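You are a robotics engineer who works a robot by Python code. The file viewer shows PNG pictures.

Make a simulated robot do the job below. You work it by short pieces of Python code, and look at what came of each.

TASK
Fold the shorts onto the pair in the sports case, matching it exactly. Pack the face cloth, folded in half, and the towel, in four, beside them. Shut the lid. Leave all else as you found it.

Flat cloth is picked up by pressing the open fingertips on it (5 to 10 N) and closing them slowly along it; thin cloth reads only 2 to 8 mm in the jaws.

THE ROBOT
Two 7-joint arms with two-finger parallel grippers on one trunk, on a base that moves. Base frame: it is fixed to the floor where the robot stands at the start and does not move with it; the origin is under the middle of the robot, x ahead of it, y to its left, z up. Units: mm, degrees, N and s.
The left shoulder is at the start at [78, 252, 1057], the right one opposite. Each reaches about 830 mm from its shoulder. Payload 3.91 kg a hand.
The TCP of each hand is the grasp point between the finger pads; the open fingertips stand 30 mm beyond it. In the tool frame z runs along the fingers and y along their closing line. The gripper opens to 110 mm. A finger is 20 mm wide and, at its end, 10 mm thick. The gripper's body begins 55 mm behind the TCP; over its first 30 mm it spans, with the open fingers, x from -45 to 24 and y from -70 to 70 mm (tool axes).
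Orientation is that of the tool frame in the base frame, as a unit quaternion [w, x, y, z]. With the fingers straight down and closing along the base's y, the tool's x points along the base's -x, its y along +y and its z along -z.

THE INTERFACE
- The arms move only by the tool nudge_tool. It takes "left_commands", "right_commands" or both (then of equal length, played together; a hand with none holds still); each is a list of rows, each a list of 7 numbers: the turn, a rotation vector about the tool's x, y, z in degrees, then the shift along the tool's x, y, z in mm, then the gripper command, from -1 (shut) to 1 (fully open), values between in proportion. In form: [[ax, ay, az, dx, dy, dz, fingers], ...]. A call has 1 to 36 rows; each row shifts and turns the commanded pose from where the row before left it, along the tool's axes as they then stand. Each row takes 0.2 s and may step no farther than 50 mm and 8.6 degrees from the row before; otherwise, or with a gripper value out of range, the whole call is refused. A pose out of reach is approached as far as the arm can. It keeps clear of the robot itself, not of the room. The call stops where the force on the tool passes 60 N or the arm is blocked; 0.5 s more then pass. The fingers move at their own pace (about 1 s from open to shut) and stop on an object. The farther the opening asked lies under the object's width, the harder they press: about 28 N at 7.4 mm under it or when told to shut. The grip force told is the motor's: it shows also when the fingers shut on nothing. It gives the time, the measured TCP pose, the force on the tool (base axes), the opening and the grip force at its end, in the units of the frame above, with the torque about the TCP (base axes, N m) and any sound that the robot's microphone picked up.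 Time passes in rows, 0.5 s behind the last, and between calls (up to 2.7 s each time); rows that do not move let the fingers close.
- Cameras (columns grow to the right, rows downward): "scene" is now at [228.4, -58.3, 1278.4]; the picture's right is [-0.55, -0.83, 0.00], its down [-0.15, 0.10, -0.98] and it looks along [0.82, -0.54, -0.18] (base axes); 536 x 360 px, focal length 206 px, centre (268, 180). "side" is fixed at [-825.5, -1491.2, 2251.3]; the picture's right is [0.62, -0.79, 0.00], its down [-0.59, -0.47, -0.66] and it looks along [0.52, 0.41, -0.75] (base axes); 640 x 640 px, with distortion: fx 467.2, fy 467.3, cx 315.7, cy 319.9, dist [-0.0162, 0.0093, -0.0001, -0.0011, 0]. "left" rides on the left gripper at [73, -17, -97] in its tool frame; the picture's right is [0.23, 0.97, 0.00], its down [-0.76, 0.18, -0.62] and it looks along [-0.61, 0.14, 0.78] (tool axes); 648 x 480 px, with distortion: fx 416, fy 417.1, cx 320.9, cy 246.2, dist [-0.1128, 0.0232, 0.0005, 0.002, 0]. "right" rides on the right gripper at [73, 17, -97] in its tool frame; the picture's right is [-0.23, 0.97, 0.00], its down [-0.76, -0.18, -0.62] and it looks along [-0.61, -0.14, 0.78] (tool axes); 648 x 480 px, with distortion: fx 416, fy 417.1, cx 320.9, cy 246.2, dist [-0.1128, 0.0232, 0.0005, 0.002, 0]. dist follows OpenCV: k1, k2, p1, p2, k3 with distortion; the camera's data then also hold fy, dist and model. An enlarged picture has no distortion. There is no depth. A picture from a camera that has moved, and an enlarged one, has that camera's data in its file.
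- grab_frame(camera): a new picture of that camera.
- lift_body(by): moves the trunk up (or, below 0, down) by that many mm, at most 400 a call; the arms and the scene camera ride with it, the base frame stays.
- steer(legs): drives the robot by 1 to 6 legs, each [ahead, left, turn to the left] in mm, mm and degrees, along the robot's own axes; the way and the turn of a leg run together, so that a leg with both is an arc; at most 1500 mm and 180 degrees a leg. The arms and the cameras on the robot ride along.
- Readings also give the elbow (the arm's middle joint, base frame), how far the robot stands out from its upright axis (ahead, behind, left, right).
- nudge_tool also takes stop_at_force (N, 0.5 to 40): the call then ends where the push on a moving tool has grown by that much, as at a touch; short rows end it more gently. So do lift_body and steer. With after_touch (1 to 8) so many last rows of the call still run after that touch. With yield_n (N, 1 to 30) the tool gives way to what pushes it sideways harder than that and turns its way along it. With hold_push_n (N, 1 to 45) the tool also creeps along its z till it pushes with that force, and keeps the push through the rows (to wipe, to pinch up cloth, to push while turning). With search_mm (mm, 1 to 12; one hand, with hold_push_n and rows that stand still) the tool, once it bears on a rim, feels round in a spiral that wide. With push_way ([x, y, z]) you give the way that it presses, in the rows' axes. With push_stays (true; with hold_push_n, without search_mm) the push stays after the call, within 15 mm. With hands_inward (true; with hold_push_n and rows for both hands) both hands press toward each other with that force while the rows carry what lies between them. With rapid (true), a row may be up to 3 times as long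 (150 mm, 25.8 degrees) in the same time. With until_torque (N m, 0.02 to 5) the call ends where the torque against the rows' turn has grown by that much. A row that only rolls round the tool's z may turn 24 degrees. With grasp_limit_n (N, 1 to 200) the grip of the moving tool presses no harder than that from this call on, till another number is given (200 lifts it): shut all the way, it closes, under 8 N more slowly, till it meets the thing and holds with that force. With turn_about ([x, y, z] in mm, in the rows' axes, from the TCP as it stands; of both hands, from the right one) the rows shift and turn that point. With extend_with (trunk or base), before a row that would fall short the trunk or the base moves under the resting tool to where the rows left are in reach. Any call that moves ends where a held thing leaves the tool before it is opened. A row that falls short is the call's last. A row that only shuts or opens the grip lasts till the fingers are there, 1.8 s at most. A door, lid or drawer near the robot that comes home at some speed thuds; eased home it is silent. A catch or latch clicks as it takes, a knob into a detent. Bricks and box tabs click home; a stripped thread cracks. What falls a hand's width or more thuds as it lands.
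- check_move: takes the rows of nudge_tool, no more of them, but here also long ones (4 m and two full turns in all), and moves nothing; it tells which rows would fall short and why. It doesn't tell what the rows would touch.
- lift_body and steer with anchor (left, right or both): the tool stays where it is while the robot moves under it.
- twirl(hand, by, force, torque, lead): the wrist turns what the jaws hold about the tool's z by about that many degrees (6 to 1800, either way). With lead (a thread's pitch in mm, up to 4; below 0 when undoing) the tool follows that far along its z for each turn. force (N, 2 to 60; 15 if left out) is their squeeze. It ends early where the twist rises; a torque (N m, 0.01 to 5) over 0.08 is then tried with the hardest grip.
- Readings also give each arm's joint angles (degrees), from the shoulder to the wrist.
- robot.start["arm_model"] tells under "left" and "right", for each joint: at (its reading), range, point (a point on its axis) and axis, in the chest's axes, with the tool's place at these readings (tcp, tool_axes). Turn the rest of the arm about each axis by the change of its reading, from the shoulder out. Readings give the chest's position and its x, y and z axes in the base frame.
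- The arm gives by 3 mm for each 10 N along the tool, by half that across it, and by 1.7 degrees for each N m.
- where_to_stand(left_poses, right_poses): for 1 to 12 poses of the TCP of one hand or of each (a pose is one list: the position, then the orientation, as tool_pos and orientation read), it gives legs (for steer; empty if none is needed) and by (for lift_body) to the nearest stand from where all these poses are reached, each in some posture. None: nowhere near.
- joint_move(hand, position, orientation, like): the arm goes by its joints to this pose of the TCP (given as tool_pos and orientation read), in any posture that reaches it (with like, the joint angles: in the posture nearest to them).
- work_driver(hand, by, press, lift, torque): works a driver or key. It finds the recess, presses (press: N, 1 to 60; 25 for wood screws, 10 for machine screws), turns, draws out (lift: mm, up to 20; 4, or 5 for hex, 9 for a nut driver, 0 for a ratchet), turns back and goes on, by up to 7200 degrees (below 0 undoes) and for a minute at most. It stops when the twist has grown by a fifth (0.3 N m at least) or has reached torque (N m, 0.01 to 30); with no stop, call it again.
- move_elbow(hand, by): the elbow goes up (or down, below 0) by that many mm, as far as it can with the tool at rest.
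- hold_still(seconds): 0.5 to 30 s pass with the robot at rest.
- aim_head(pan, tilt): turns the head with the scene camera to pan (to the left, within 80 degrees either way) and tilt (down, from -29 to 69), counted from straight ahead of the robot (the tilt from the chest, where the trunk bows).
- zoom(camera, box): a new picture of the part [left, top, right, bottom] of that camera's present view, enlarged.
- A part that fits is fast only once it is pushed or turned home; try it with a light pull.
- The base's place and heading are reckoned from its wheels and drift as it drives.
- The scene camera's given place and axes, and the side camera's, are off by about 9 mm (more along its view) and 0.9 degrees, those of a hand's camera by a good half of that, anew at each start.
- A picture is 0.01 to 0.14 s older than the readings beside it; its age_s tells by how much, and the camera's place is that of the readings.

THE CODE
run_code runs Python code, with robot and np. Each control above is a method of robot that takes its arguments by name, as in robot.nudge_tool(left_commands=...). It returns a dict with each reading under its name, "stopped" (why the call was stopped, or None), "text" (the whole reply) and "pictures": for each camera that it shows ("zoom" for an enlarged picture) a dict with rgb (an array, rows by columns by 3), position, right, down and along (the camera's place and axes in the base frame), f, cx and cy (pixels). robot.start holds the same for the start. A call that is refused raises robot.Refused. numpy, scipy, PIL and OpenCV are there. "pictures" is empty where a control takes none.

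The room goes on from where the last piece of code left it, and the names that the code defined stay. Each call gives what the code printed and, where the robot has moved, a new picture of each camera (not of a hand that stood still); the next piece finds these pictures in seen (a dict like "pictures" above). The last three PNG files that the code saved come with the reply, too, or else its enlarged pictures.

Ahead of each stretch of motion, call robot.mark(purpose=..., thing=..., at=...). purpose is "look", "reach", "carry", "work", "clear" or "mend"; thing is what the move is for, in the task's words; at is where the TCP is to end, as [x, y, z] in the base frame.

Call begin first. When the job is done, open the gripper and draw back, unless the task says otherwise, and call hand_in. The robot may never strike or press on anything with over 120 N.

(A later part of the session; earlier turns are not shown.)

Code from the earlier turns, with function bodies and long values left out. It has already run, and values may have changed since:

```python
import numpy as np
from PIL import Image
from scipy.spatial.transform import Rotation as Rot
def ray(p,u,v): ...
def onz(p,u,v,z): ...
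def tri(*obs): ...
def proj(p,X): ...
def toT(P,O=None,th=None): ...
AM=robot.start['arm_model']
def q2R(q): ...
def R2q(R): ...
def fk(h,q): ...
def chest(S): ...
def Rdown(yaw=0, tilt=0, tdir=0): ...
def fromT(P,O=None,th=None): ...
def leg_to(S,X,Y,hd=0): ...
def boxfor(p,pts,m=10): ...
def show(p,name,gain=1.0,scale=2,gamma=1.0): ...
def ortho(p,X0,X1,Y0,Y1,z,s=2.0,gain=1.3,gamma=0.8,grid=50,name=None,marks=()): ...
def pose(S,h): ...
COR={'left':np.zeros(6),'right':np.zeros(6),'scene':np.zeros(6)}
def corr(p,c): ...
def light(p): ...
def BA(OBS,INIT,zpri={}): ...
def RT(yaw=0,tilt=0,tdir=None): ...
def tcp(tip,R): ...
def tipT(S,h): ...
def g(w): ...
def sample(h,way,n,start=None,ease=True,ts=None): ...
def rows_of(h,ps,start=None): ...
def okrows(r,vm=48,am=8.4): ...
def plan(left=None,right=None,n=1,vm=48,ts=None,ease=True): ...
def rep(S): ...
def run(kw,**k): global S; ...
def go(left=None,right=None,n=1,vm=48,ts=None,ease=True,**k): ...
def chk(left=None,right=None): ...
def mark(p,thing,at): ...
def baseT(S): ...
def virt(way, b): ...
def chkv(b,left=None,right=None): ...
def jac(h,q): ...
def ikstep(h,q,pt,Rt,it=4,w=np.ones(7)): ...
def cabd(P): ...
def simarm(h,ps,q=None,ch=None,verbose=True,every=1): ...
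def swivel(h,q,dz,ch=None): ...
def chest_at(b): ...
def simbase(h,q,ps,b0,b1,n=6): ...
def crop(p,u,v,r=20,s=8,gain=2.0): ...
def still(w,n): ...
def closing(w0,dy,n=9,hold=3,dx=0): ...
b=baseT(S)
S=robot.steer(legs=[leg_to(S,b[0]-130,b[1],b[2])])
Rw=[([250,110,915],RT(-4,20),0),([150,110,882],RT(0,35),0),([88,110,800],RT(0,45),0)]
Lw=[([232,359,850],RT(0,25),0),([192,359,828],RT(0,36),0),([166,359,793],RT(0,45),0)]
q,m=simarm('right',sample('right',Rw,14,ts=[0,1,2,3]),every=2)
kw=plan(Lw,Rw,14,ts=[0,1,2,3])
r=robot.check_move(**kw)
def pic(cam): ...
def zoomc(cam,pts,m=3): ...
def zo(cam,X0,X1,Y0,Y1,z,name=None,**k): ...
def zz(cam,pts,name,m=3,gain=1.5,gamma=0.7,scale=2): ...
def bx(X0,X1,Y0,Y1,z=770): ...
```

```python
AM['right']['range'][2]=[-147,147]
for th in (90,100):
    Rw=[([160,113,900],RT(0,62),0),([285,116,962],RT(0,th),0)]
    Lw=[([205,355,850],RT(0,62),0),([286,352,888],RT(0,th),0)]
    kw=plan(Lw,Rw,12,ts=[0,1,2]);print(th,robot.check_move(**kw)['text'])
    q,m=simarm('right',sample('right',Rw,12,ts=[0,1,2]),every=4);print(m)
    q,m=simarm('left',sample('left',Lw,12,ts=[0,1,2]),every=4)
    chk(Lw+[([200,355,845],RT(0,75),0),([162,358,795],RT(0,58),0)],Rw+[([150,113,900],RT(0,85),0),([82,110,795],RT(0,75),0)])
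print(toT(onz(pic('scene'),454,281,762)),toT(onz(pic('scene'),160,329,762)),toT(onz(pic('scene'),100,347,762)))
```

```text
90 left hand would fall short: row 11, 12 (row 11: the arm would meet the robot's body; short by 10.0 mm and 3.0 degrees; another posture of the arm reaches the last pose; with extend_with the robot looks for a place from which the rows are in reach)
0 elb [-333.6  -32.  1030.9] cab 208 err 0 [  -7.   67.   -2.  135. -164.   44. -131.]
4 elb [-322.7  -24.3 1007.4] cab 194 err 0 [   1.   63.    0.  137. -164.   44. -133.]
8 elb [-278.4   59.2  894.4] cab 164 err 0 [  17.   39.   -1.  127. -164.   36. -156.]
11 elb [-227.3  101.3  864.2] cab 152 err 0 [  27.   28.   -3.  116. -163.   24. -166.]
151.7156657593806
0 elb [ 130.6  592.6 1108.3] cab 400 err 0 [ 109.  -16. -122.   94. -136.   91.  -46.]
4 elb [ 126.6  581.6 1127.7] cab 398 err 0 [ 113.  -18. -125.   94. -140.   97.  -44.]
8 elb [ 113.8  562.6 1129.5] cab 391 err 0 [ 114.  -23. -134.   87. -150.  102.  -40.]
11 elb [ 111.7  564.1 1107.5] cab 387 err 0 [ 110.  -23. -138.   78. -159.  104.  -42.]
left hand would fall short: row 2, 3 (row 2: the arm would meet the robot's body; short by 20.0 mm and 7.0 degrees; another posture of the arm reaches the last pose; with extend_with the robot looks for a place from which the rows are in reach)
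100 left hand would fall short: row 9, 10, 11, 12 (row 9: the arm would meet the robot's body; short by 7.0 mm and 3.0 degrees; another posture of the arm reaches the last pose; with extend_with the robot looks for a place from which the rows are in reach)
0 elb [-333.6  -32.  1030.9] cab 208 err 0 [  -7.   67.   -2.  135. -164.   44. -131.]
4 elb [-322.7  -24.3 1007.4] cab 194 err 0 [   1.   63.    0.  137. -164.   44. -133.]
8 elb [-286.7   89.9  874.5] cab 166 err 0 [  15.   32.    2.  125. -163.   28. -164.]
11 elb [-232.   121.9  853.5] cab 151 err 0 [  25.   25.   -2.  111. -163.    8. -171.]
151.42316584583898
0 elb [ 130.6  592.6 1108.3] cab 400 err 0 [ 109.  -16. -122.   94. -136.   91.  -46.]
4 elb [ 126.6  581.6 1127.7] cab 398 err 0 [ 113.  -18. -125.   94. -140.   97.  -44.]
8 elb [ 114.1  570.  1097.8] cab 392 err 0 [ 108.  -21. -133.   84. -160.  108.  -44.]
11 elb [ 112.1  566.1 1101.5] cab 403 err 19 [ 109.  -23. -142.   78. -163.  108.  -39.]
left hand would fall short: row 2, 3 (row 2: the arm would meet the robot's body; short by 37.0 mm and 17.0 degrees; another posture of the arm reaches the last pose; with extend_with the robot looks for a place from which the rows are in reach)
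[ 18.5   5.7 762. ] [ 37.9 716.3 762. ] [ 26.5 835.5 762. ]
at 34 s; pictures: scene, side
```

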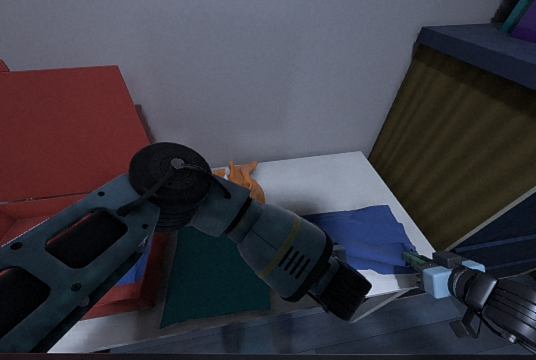

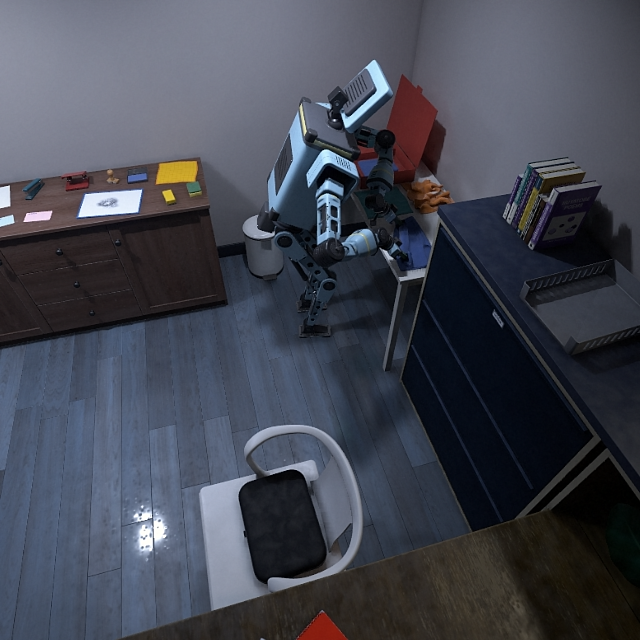

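```python
for yw,th in ((-10,92),(-15,92),(-20,95)):
    Lw=[([205,355,850],RT(yw/2,62),0),([286,352,890],RT(yw,th),0)]
    print(yw,th,end=' ');chk(Lw+[([200,355,845],RT(yw,75),0),([162,358,795],RT(yw/2,58),0)])
```

```text
-10 92 left hand would fall short: row 2, 3 (row 2: the arm would meet the robot's body; short by 23.0 mm and 9.0 degrees; another posture of the arm reaches the last pose; with extend_with the robot looks for a place from which the rows are in reach)
-15 92 left hand would fall short: row 2, 3 (row 2: the arm would meet the robot's body; short by 27.0 mm and 10.0 degrees; another posture of the arm reaches the last pose; with extend_with the robot looks for a place from which the rows are in reach)
-20 95 left hand would fall short: row 2, 3 (row 2: the arm would meet the robot's body; short by 38.0 mm and 16.0 degrees; another posture of the arm reaches the last pose; with extend_with the robot looks for a place from which the rows are in reach)
at 34 s; pictures: scene, side
```

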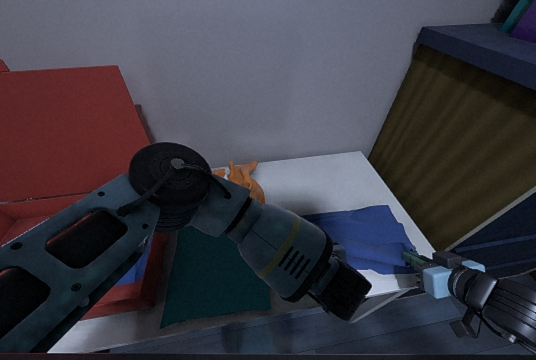

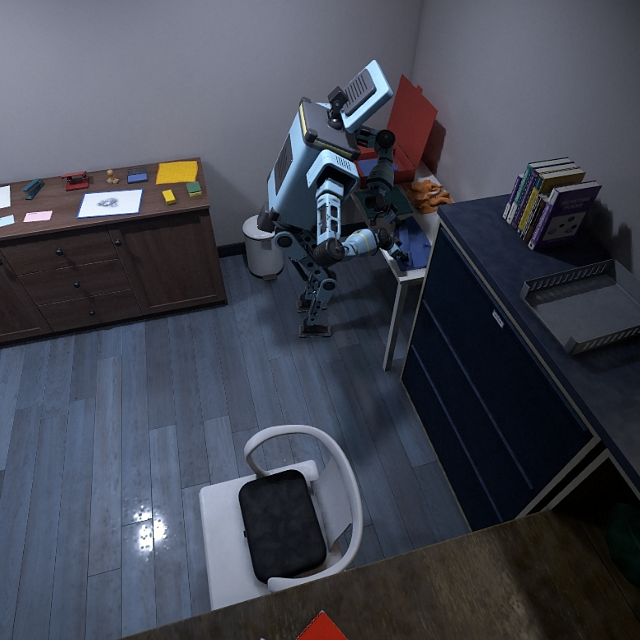

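```python
for b in [(-270,400,-5),(-290,380,0),(-300,340,0)]:
    Lw=[([164,358,793],RT(0,45),0),([205,355,850],RT(0,62),0),([286,352,890],RT(0,95),0),([200,355,845],RT(0,75),0),([162,358,795],RT(0,58),0)]
    Rw=[([87,111,800],RT(0,45),0),([160,113,900],RT(0,62),0),([285,116,962],RT(0,100),0),([150,113,900],RT(0,85),0),([82,110,795],RT(0,75),0)]
    chkv(b,Lw,Rw)
    for h,w in(('left',Lw),('right',Rw)):
        ps=sample(h,w[1:],16);q,m=simbase(h,S[h+'_joint angles'],(*pose(S,h),0),baseT(S),b)
        q,m2=simarm(h,ps,q,ch=chest_at(b),every=8);print(h,m,m2)
```

```text
(-270, 400, -5) right hand would fall short: row 1, 2, 3, 4, 5 (row 1: joint 5, 7 at its end (1 is at the shoulder); short by 35.0 mm and 2.0 degrees; another posture of the arm reaches the last pose; with extend_with the robot looks for a place from which the rows are in reach)
0 elb [ 137.5  575.1 1126.8] cab 400 err 0 [ 113.   -3. -128.  113. -143.   88.  -42.]
0 elb [ 137.3  571.9 1133.5] cab 399 err 0 [ 114.   -3. -128.  113. -144.   90.  -41.]
8 elb [ 115.5  506.2 1140.3] cab 374 err 10 [ 116.  -16. -145.   94. -160.  109.  -31.]
15 elb [ 125.   535.5 1114.9] cab 407 err 0 [ 111.  -10. -135.  111. -150.   98.  -32.]
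left 400.0084568859298 374.49478549741553
0 elb [-356.7   43.7  861.8] cab 191 err 12 [  -1.   19.    1.  142. -164.   69. -171.]
0 elb [-341.8   43.6  856. ] cab 183 err 13 [   1.   19.    1.  142. -164.   69. -171.]
8 elb [-226.7   30.7  841.8] cab 103 err 24 [  23.   20.   -5.  119. -164.   16. -171.]
15 elb [-429.9   33.7  908.5] cab 228 err 26 [ -17.   22.    2.  130. -164.   13. -171.]
right 190.55498045443434 102.9087366094162
(-290, 380, 0) left hand would fall short: row 3 (row 3: joint 3, 5 at its end (1 is at the shoulder); short by 11.0 mm and 5.0 degrees; another posture of the arm reaches the last pose; with extend_with the robot looks for a place from which the rows are in reach)
right hand would fall short: row 1, 2, 3, 4, 5 (row 1: joint 5, 7 at its end (1 is at the shoulder); short by 39.0 mm and 5.0 degrees; another posture of the arm reaches the last pose; with extend_with the robot looks for a place from which the rows are in reach)
0 elb [ 101.   588.6 1132.5] cab 400 err 0 [ 114.   -3. -128.  110. -145.   82.  -47.]
0 elb [ 101.   585.8 1138.8] cab 399 err 0 [ 115.   -4. -128.  110. -146.   85.  -46.]
8 elb [  83.1  514.  1146.9] cab 361 err 21 [ 117.  -17. -142.   91. -161.  102.  -35.]
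15 elb [  92.4  547.7 1125. ] cab 407 err 0 [ 113.  -11. -136.  109. -152.   92.  -35.]
left 400.0056081809033 361.0666670420958
0 elb [-341.5  -14.6  874.3] cab 178 err 18 [  -2.   25.    1.  142. -164.   69. -162.]
0 elb [-327.1  -14.6  869.2] cab 170 err 20 [   1.   25.    2.  142. -164.   68. -162.]
8 elb [-218.6  -23.7  858.6] cab 78 err 38 [  22.   27.   -2.  120. -164.   19. -162.]
15 elb [-417.   -21.4  921. ] cab 209 err 43 [ -19.   26.    6.  132. -164.   15. -162.]
right 177.77830828318142 77.80708998973537
(-300, 340, 0) left hand would fall short: row 3, 4 (row 3: joint 3, 5 at its end (1 is at the shoulder); short by 24.0 mm and 11.0 degrees; another posture of the arm reaches the last pose; with extend_with the robot looks for a place from which the rows are in reach)
right hand would fall short: row 1, 2, 3, 4, 5 (row 1: joint 5, 7 at its end (1 is at the shoulder); short by 71.0 mm and 5.0 degrees; another posture of the arm reaches the last pose; with extend_with the robot looks for a place from which the rows are in reach)
0 elb [  94.2  583.2 1142.3] cab 400 err 0 [ 116.    3. -131.  114. -148.   80.  -46.]
0 elb [  94.3  580.7 1148. ] cab 399 err 0 [ 117.    2. -131.  115. -150.   83.  -45.]
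8 elb [  81.8  499.8 1156.7] cab 348 err 28 [ 119.  -12. -142.   95. -161.  102.  -35.]
15 elb [  89.6  538.4 1134.4] cab 407 err 0 [ 115.   -5. -139.  114. -156.   91.  -34.]
left 400.00379755471533 347.80988635965605
0 elb [-335.3  -49.3  866. ] cab 164 err 31 [   2.   25.   -3.  142. -164.   70. -165.]
0 elb [-320.4  -49.4  861.7] cab 156 err 32 [   4.   25.   -3.  142. -164.   69. -165.]
8 elb [-210.7  -43.2  850.4] cab 65 err 43 [  25.   24.   -6.  118. -164.   20. -165.]
15 elb [-414.2  -44.9  902.2] cab 202 err 49 [ -15.   23.    1.  132. -164.   18. -165.]
right 164.2702806675837 65.10637342907624
at 34 s; pictures: scene, side
```

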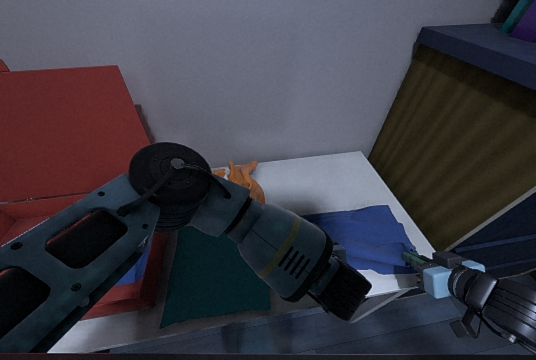

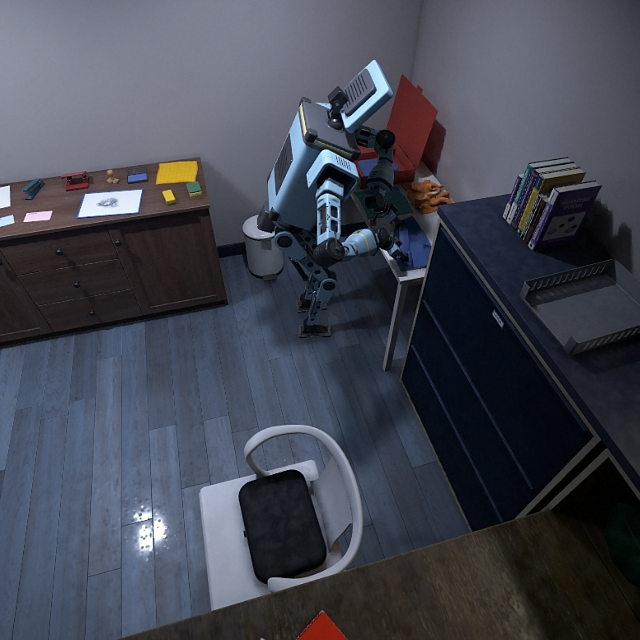

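```python
Rw=[([165,113,900],RT(0,65),0),([283,117,962],RT(0,100),0)]
Lw=[([208,355,850],RT(0,60),0),([286,351,888],RT(0,80),0)]
kw=plan(Lw,Rw,12,ts=[0,1,2]);t=robot.check_move(**kw)['text'];print(t)
mark('mend','shorts',[283,117,962])
if 'every row' in t:
    run(kw)
    zz('side',bx(10,320,20,430,790)+[[285,110,990]],'b.png',scale=1.5,gain=2)
```

```text
every row is in reach
t 36.5 stopped None
left tip [287.8 353.2 888. ] z [0.98, 0.01, -0.17] x [-0.17, -0.0, -0.98] w 5.3 gf 4.8 F [-1.7 -0.2 -1.2] elb [ 128.8  587.2 1117. ] q [111.5, -17.5, -129.5, 82.9, -157.2, 99.9, -47.7]
right tip [283.7 114.5 960.6] z [0.99, -0.01, 0.17] x [0.17, -0.0, -0.99] w 3.4 gf 27.9 F [ 0.1  0.1 -0.5] elb [-233.7  122.4  852. ] q [24.9, 24.5, -2.0, 111.3, -165.1, 8.9, -169.6]
["left joints allow a turn about the tool's z of: [0.0, -220.0]", "right joints allow a turn about the tool's z of: [180.0, 0.0]", 'stops so far: 1']
at 37 s; pictures: scene, right, left, side, b.png
```

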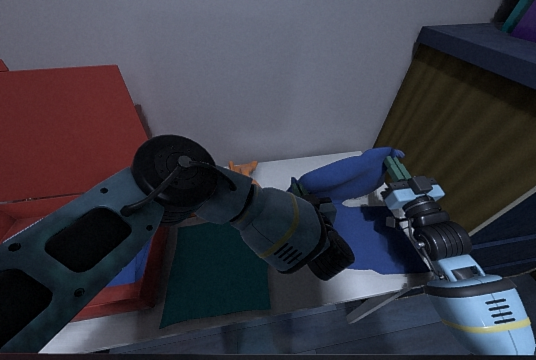

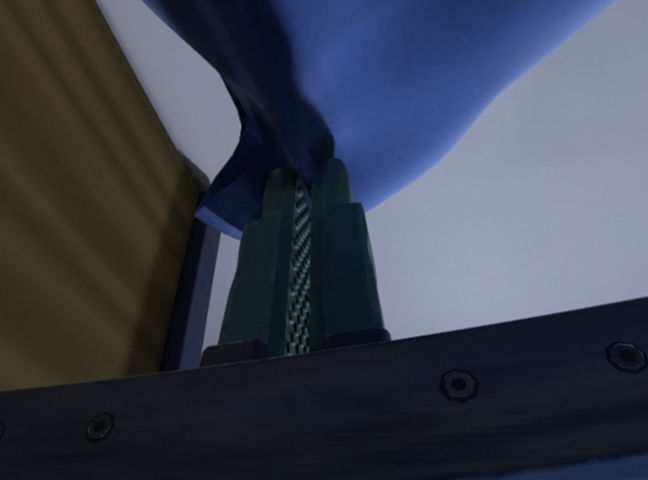

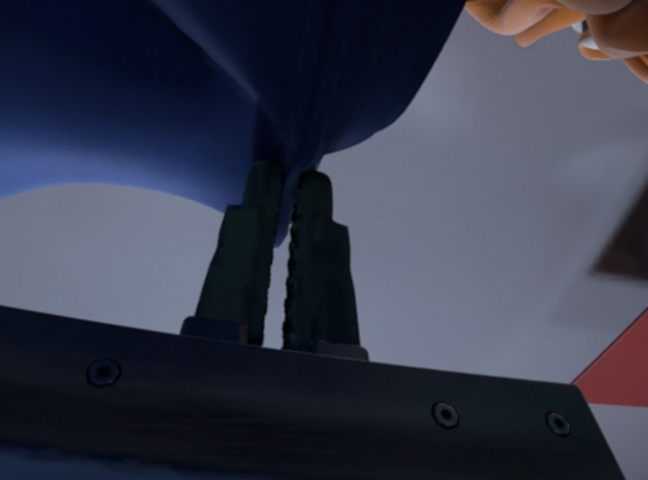

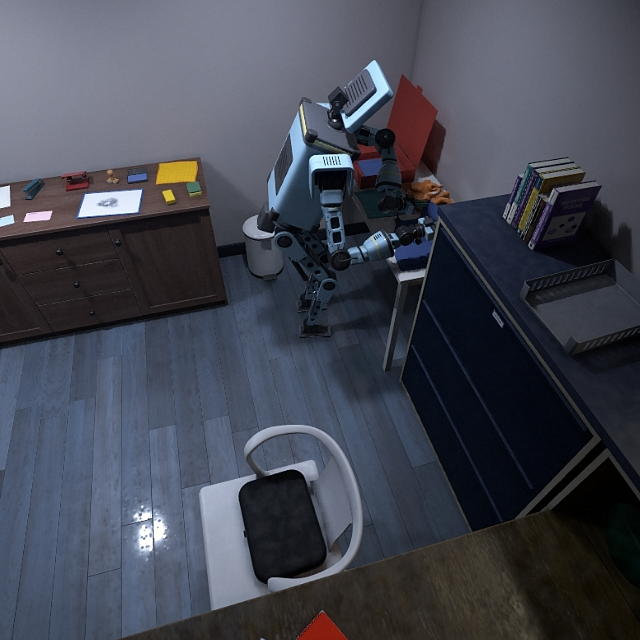

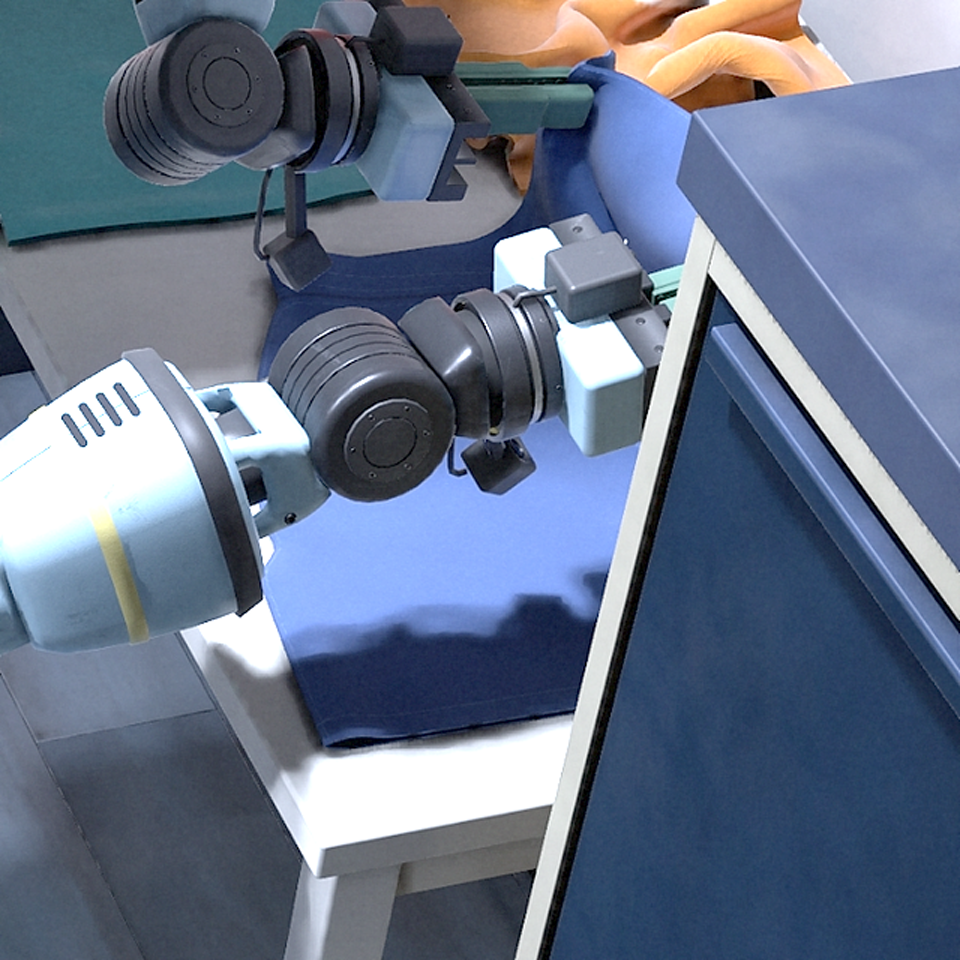

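```python
zz('scene',bx(200,330,60,400,780)+[[285,110,990]],'a.png')
```

```text
at 38 s; pictures: a.png
```

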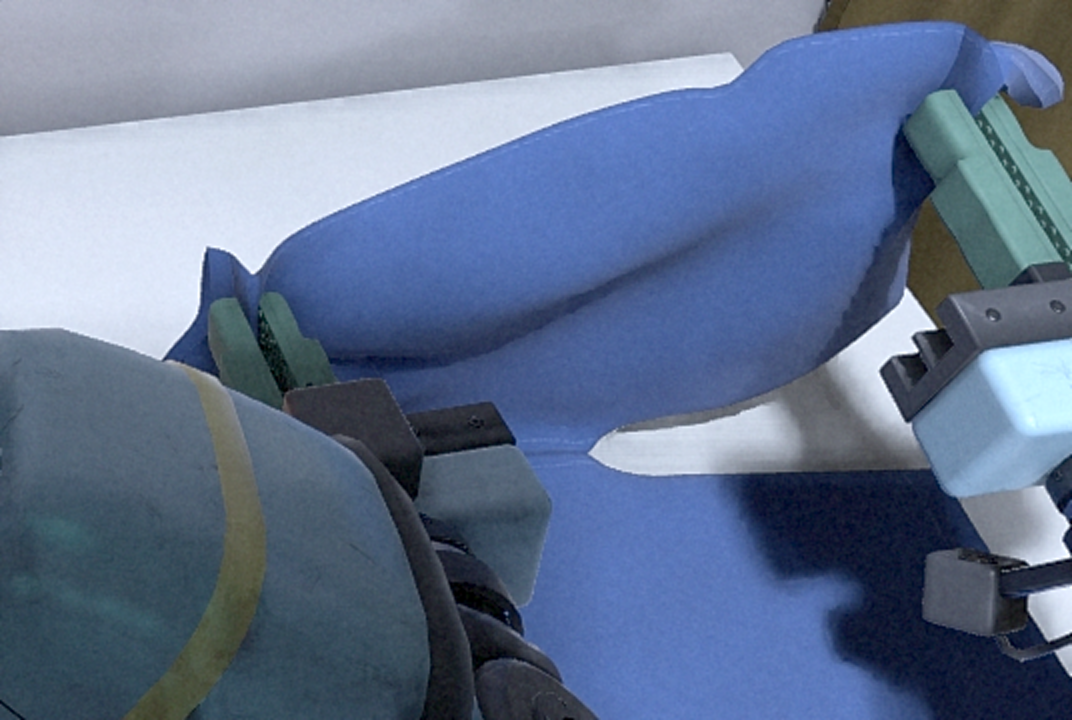

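```python
Rw=[([262,140,952],RT(0,100),0),([150,138,898],RT(0,100),0)]
Lw=[([272,340,882],RT(0,78),0),([205,340,850],RT(0,72),0)]
kw=plan(Lw,Rw,9,ts=[0,1,2.3]);t=robot.check_move(**kw)['text'];print(t)
mark('work','shorts',[80,110,775])
if 'every row' in t:
    run(kw)
    zz('side',bx(10,320,20,430,790)+[[285,110,990]],'b.png',scale=1.5,gain=2)
    zz('scene',bx(60,330,40,400,780)+[[150,110,930]],'a.png')
```

```text
right hand would fall short: row 4 (row 4: joint 5, 7 at its end (1 is at the shoulder); short by 12.0 mm and 1.0 degrees; another posture of the arm reaches the last pose; with extend_with the robot looks for a place from which the rows are in reach)
at 38 s; pictures: scene, side
```

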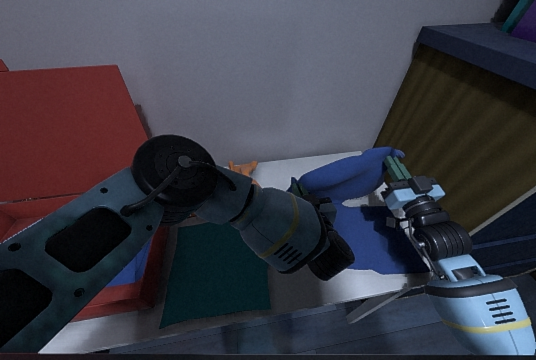

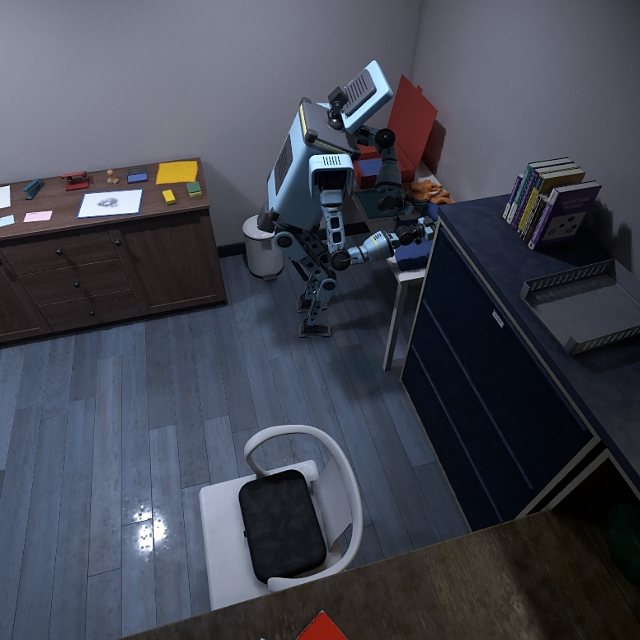

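```python
def roll(R,a): return R@Rot.from_euler('z',a,degrees=True).as_matrix()
Rw=[([262,138,952],roll(RT(0,100),6),0),([150,138,898],roll(RT(0,100),6),0)]
kw=plan(Lw,Rw,9,ts=[0,1,2.3]);t=robot.check_move(**kw)['text'];print(t)
if 'every row' in t:
    run(kw)
    zz('side',bx(10,320,20,430,790)+[[285,110,990]],'b.png',scale=1.5,gain=2)
    zz('scene',bx(60,330,40,400,780)+[[150,110,930]],'a.png')
```

```text
every row is in reach
t 39.9 stopped None
left tip [204.3 340.2 849.5] z [0.95, -0.0, -0.31] x [-0.31, -0.0, -0.95] w 5.3 gf 4.8 F [-1.6 -0.1 -1.3] elb [ 114.3  586.4 1062.1] q [100.1, -17.7, -121.4, 87.4, -162.6, 108.2, -52.7]
right tip [149.5 137.7 897.9] z [0.98, 0.0, 0.18] x [0.18, 0.1, -0.98] w 3.4 gf 28.0 F [-0.1  0.1 -0.5] elb [-375.1  151.8  871. ] q [-2.6, 23.0, 3.4, 121.4, -163.9, -7.6, -168.2]
["left joints allow a turn about the tool's z of: [0.0, -220.0]", "right joints allow a turn about the tool's z of: [360.0, 0.0]", 'stops so far: 1']
at 40 s; pictures: scene, right, left, side, b.png, a.png
```

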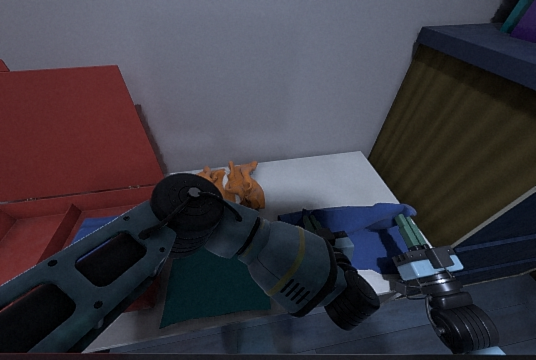

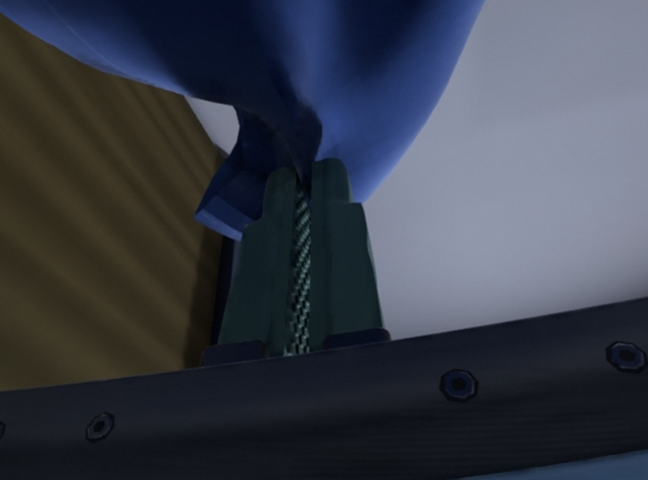

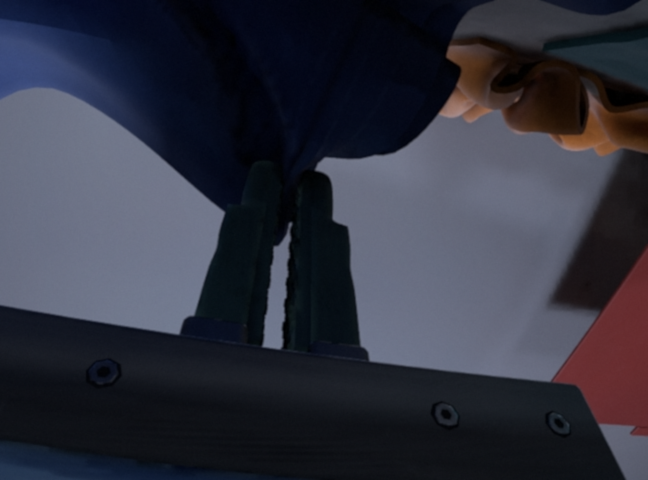

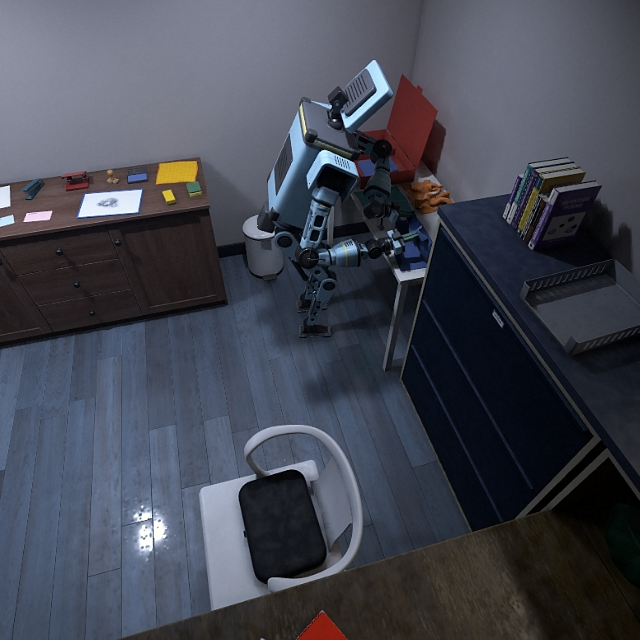

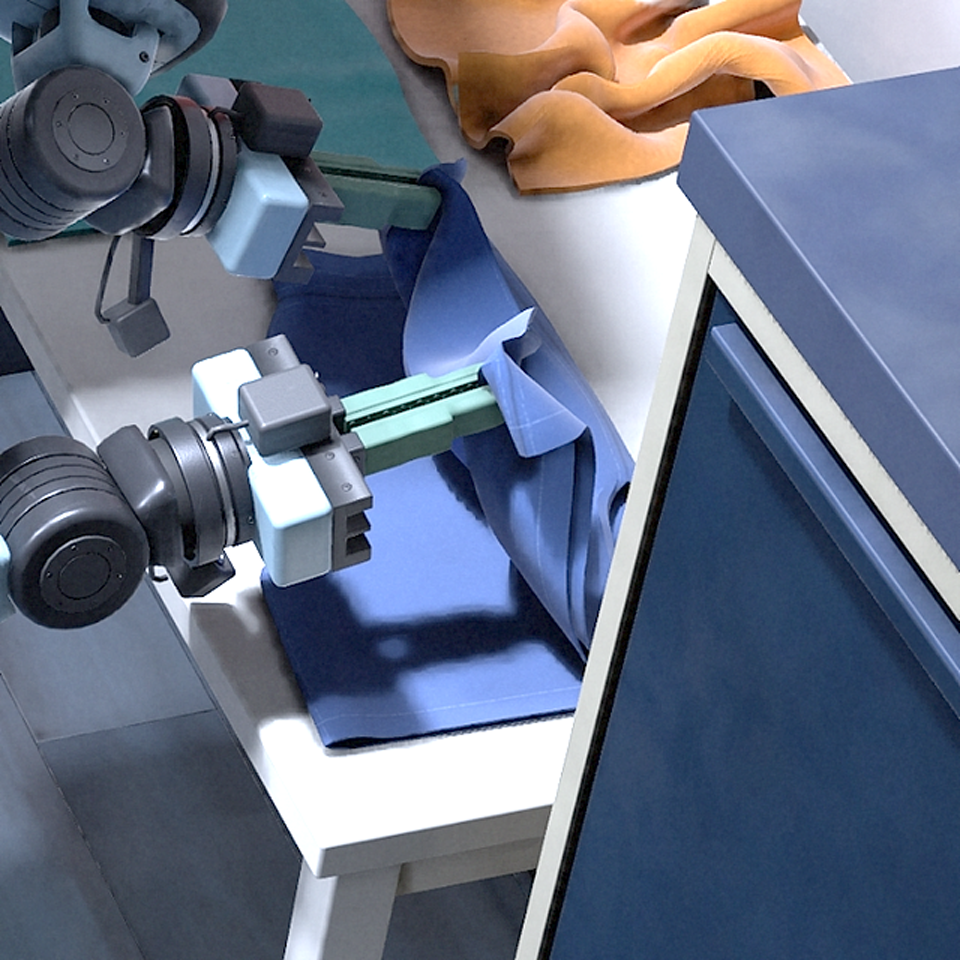

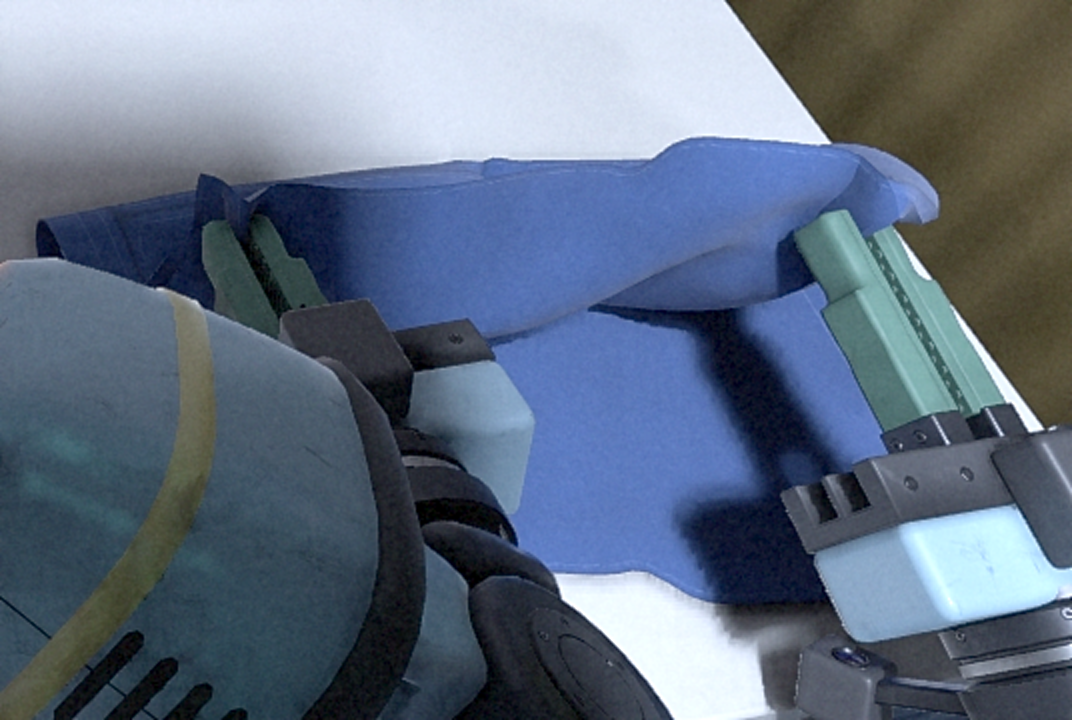

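```python
Rw=[([135,116,890],roll(RT(0,100),3),0),([88,108,800],roll(RT(0,97),3),0)]
Lw=[([198,356,848],RT(0,72),0),([168,362,803],RT(0,64),0)]
kw=plan(Lw,Rw,8,ts=[0,1,2.5]);t=robot.check_move(**kw)['text'];print(t)
if 'every row' in t:
    run(kw)
    zz('side',bx(10,320,20,430,790),'b.png',scale=1.5,gain=2)
    zz('scene',bx(30,330,30,420,780),'a.png')
```

```text
every row is in reach
t 42.4 stopped None
left tip [167.4 360.3 803.3] z [0.9, -0.0, -0.44] x [-0.44, -0.0, -0.9] w 5.5 gf 5.9 F [-2.6 -3.3 -1.2] elb [ 112.   583.2 1059.1] q [99.9, -18.6, -126.1, 91.4, -154.1, 105.8, -44.5]
right tip [ 87.9 110.3 800.3] z [0.99, 0.0, 0.12] x [0.12, 0.06, -0.99] w 3.6 gf 27.7 F [1.4 3.4 0.4] elb [-411.5  142.3  895.9] q [-10.7, 26.2, 2.6, 107.8, -165.1, -25.7, -168.2]
["left joints allow a turn about the tool's z of: [0.0, -220.0]", "right joints allow a turn about the tool's z of: [360.0, 0.0]", 'stops so far: 1']
at 42 s; pictures: scene, right, left, side, b.png, a.png
```

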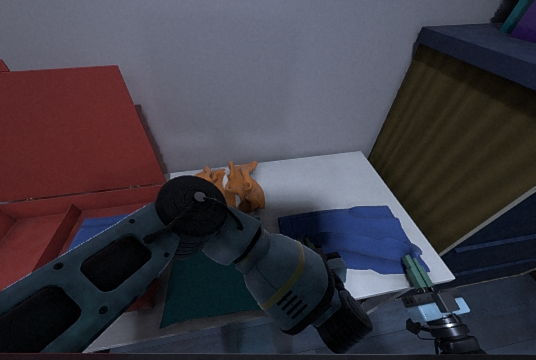

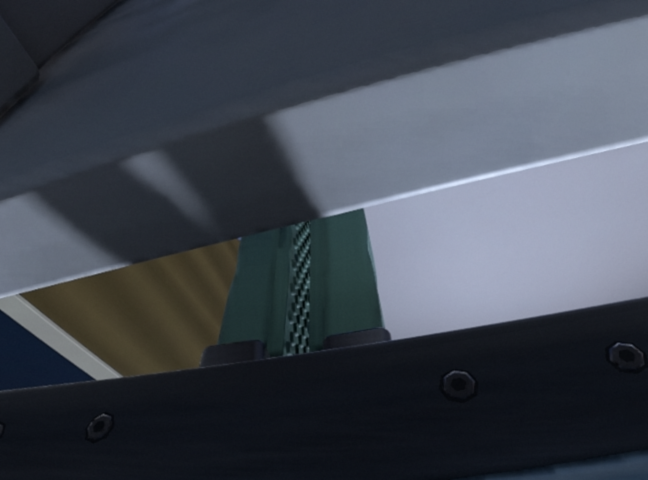

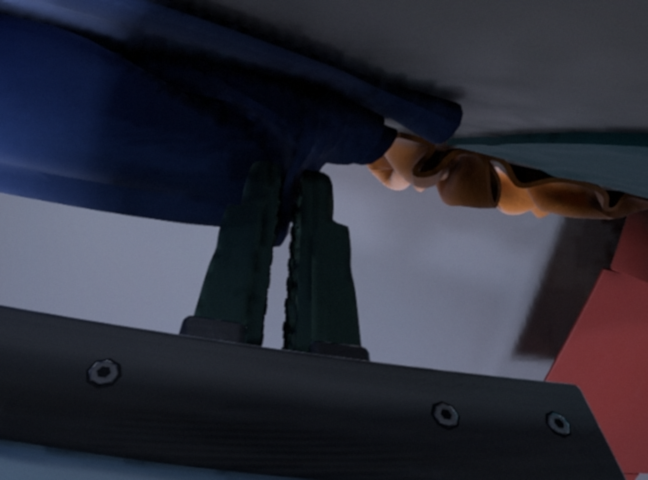

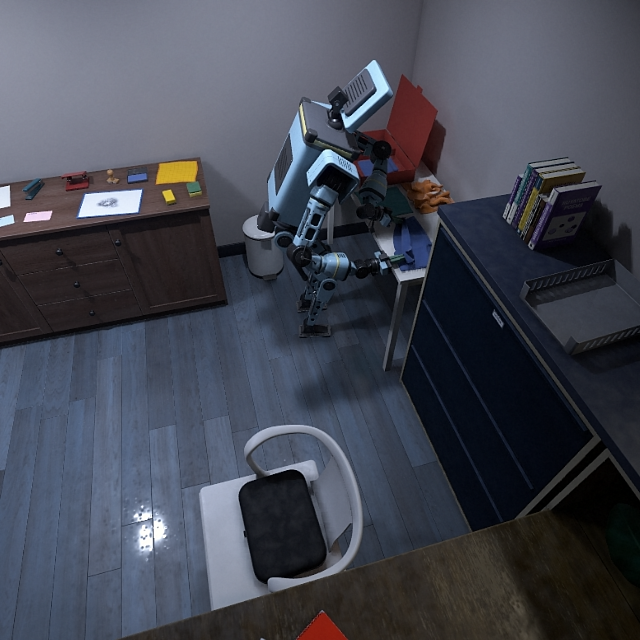

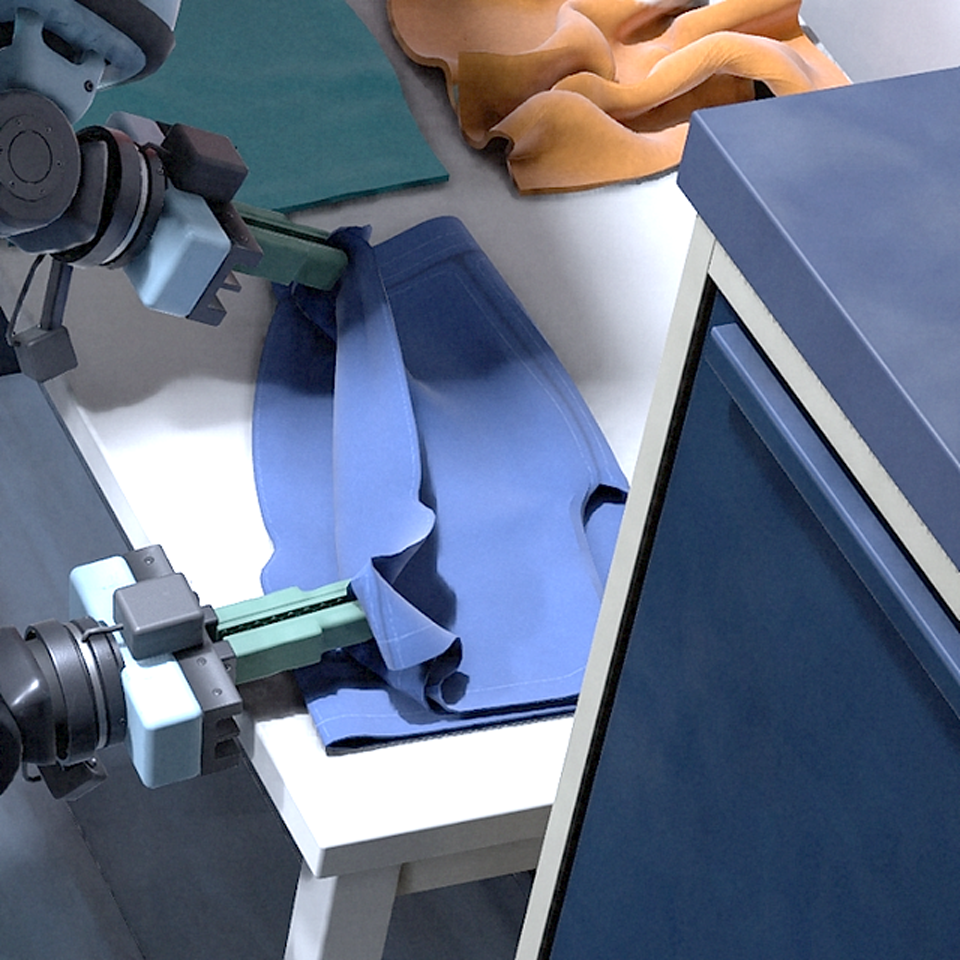

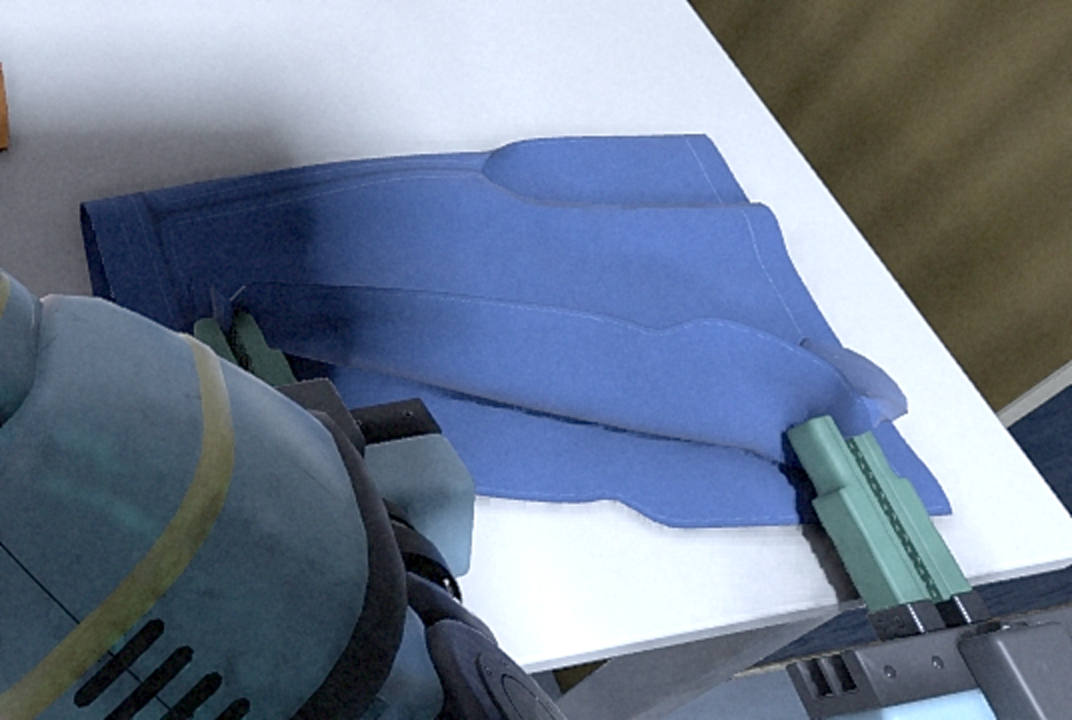

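```python
zp=zo('scene',0,330,0,450,772,'a.png',s=2.5,gain=1.6)
```

```text
at 42 s; pictures: a.png
```

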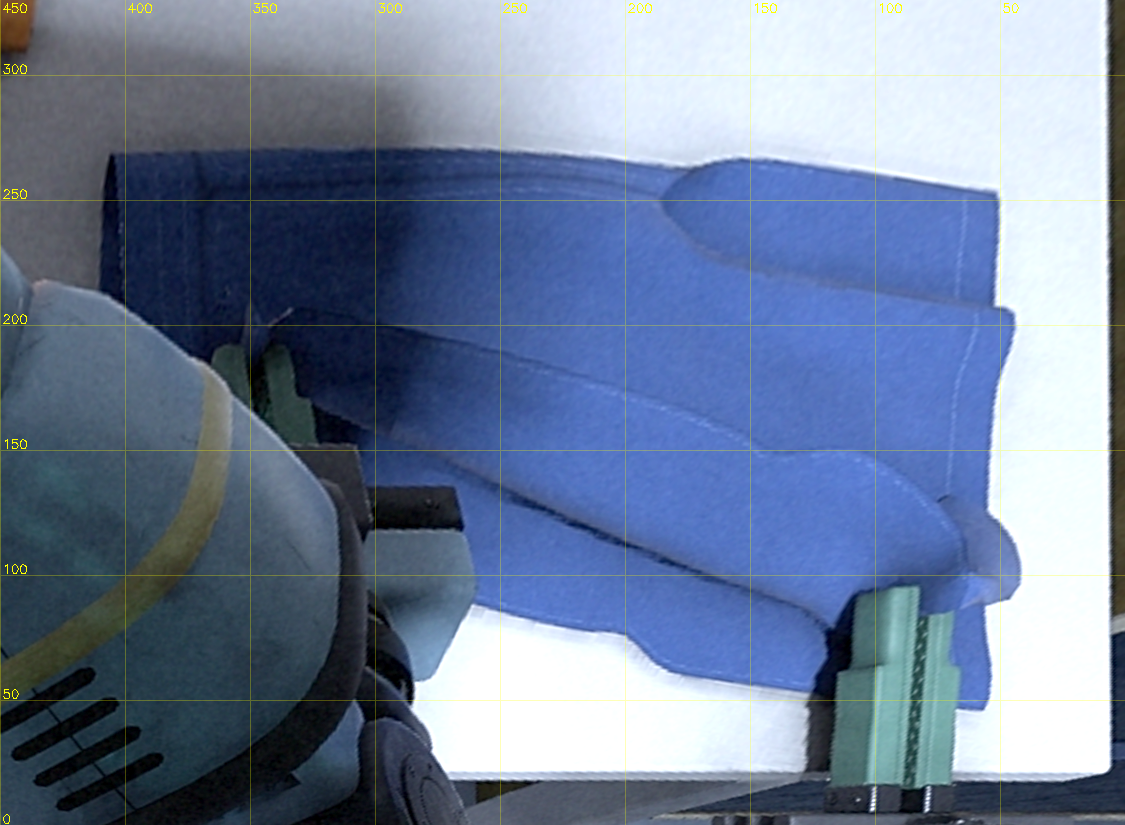

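```python
Rw=[([150,110,885],roll(RT(0,92),3),0),([235,110,935],RT(0,85),0),([170,110,875],RT(0,78),0),([132,109,802],RT(0,71),0)]
Lw=[([205,359,845],RT(0,68),0),([262,357,872],RT(0,70),0),([225,359,840],RT(0,68),0),([207,361,802],RT(0,63),0)]
kw=plan(Lw,Rw,16,ts=[0,1,2,3,4]);t=robot.check_move(**kw)['text'];print(t)
mark('mend','shorts',[132,109,802])
if 'every row' in t:
    run(kw)
    zz('side',bx(10,320,20,430,790),'b.png',scale=1.5,gain=2)
    zp=zo('scene',0,330,0,450,772,'a.png',s=2.5,gain=1.6)
```

```text
every row is in reach
t 46.0 stopped None
left tip [206.3 361.1 801.2] z [0.89, 0.0, -0.46] x [-0.46, 0.0, -0.89] w 5.8 gf 6.6 F [-3.  -4.1 -1.1] elb [ 122.4  595.9 1067.9] q [101.7, -15.9, -125.4, 88.3, -153.6, 99.5, -47.6]
right tip [132.5 108.7 801.4] z [0.95, 0.0, -0.33] x [-0.33, 0.0, -0.95] w 3.6 gf 27.7 F [1.4 4.2 0.4] elb [-383.    98.9  903. ] q [-5.4, 33.5, 4.0, 122.3, -161.9, 18.8, -166.4]
["left joints allow a turn about the tool's z of: [10.0, -220.0]", "right joints allow a turn about the tool's z of: [130.0, 0.0]", 'stops so far: 1']
at 46 s; pictures: scene, right, left, side, b.png, a.png
```

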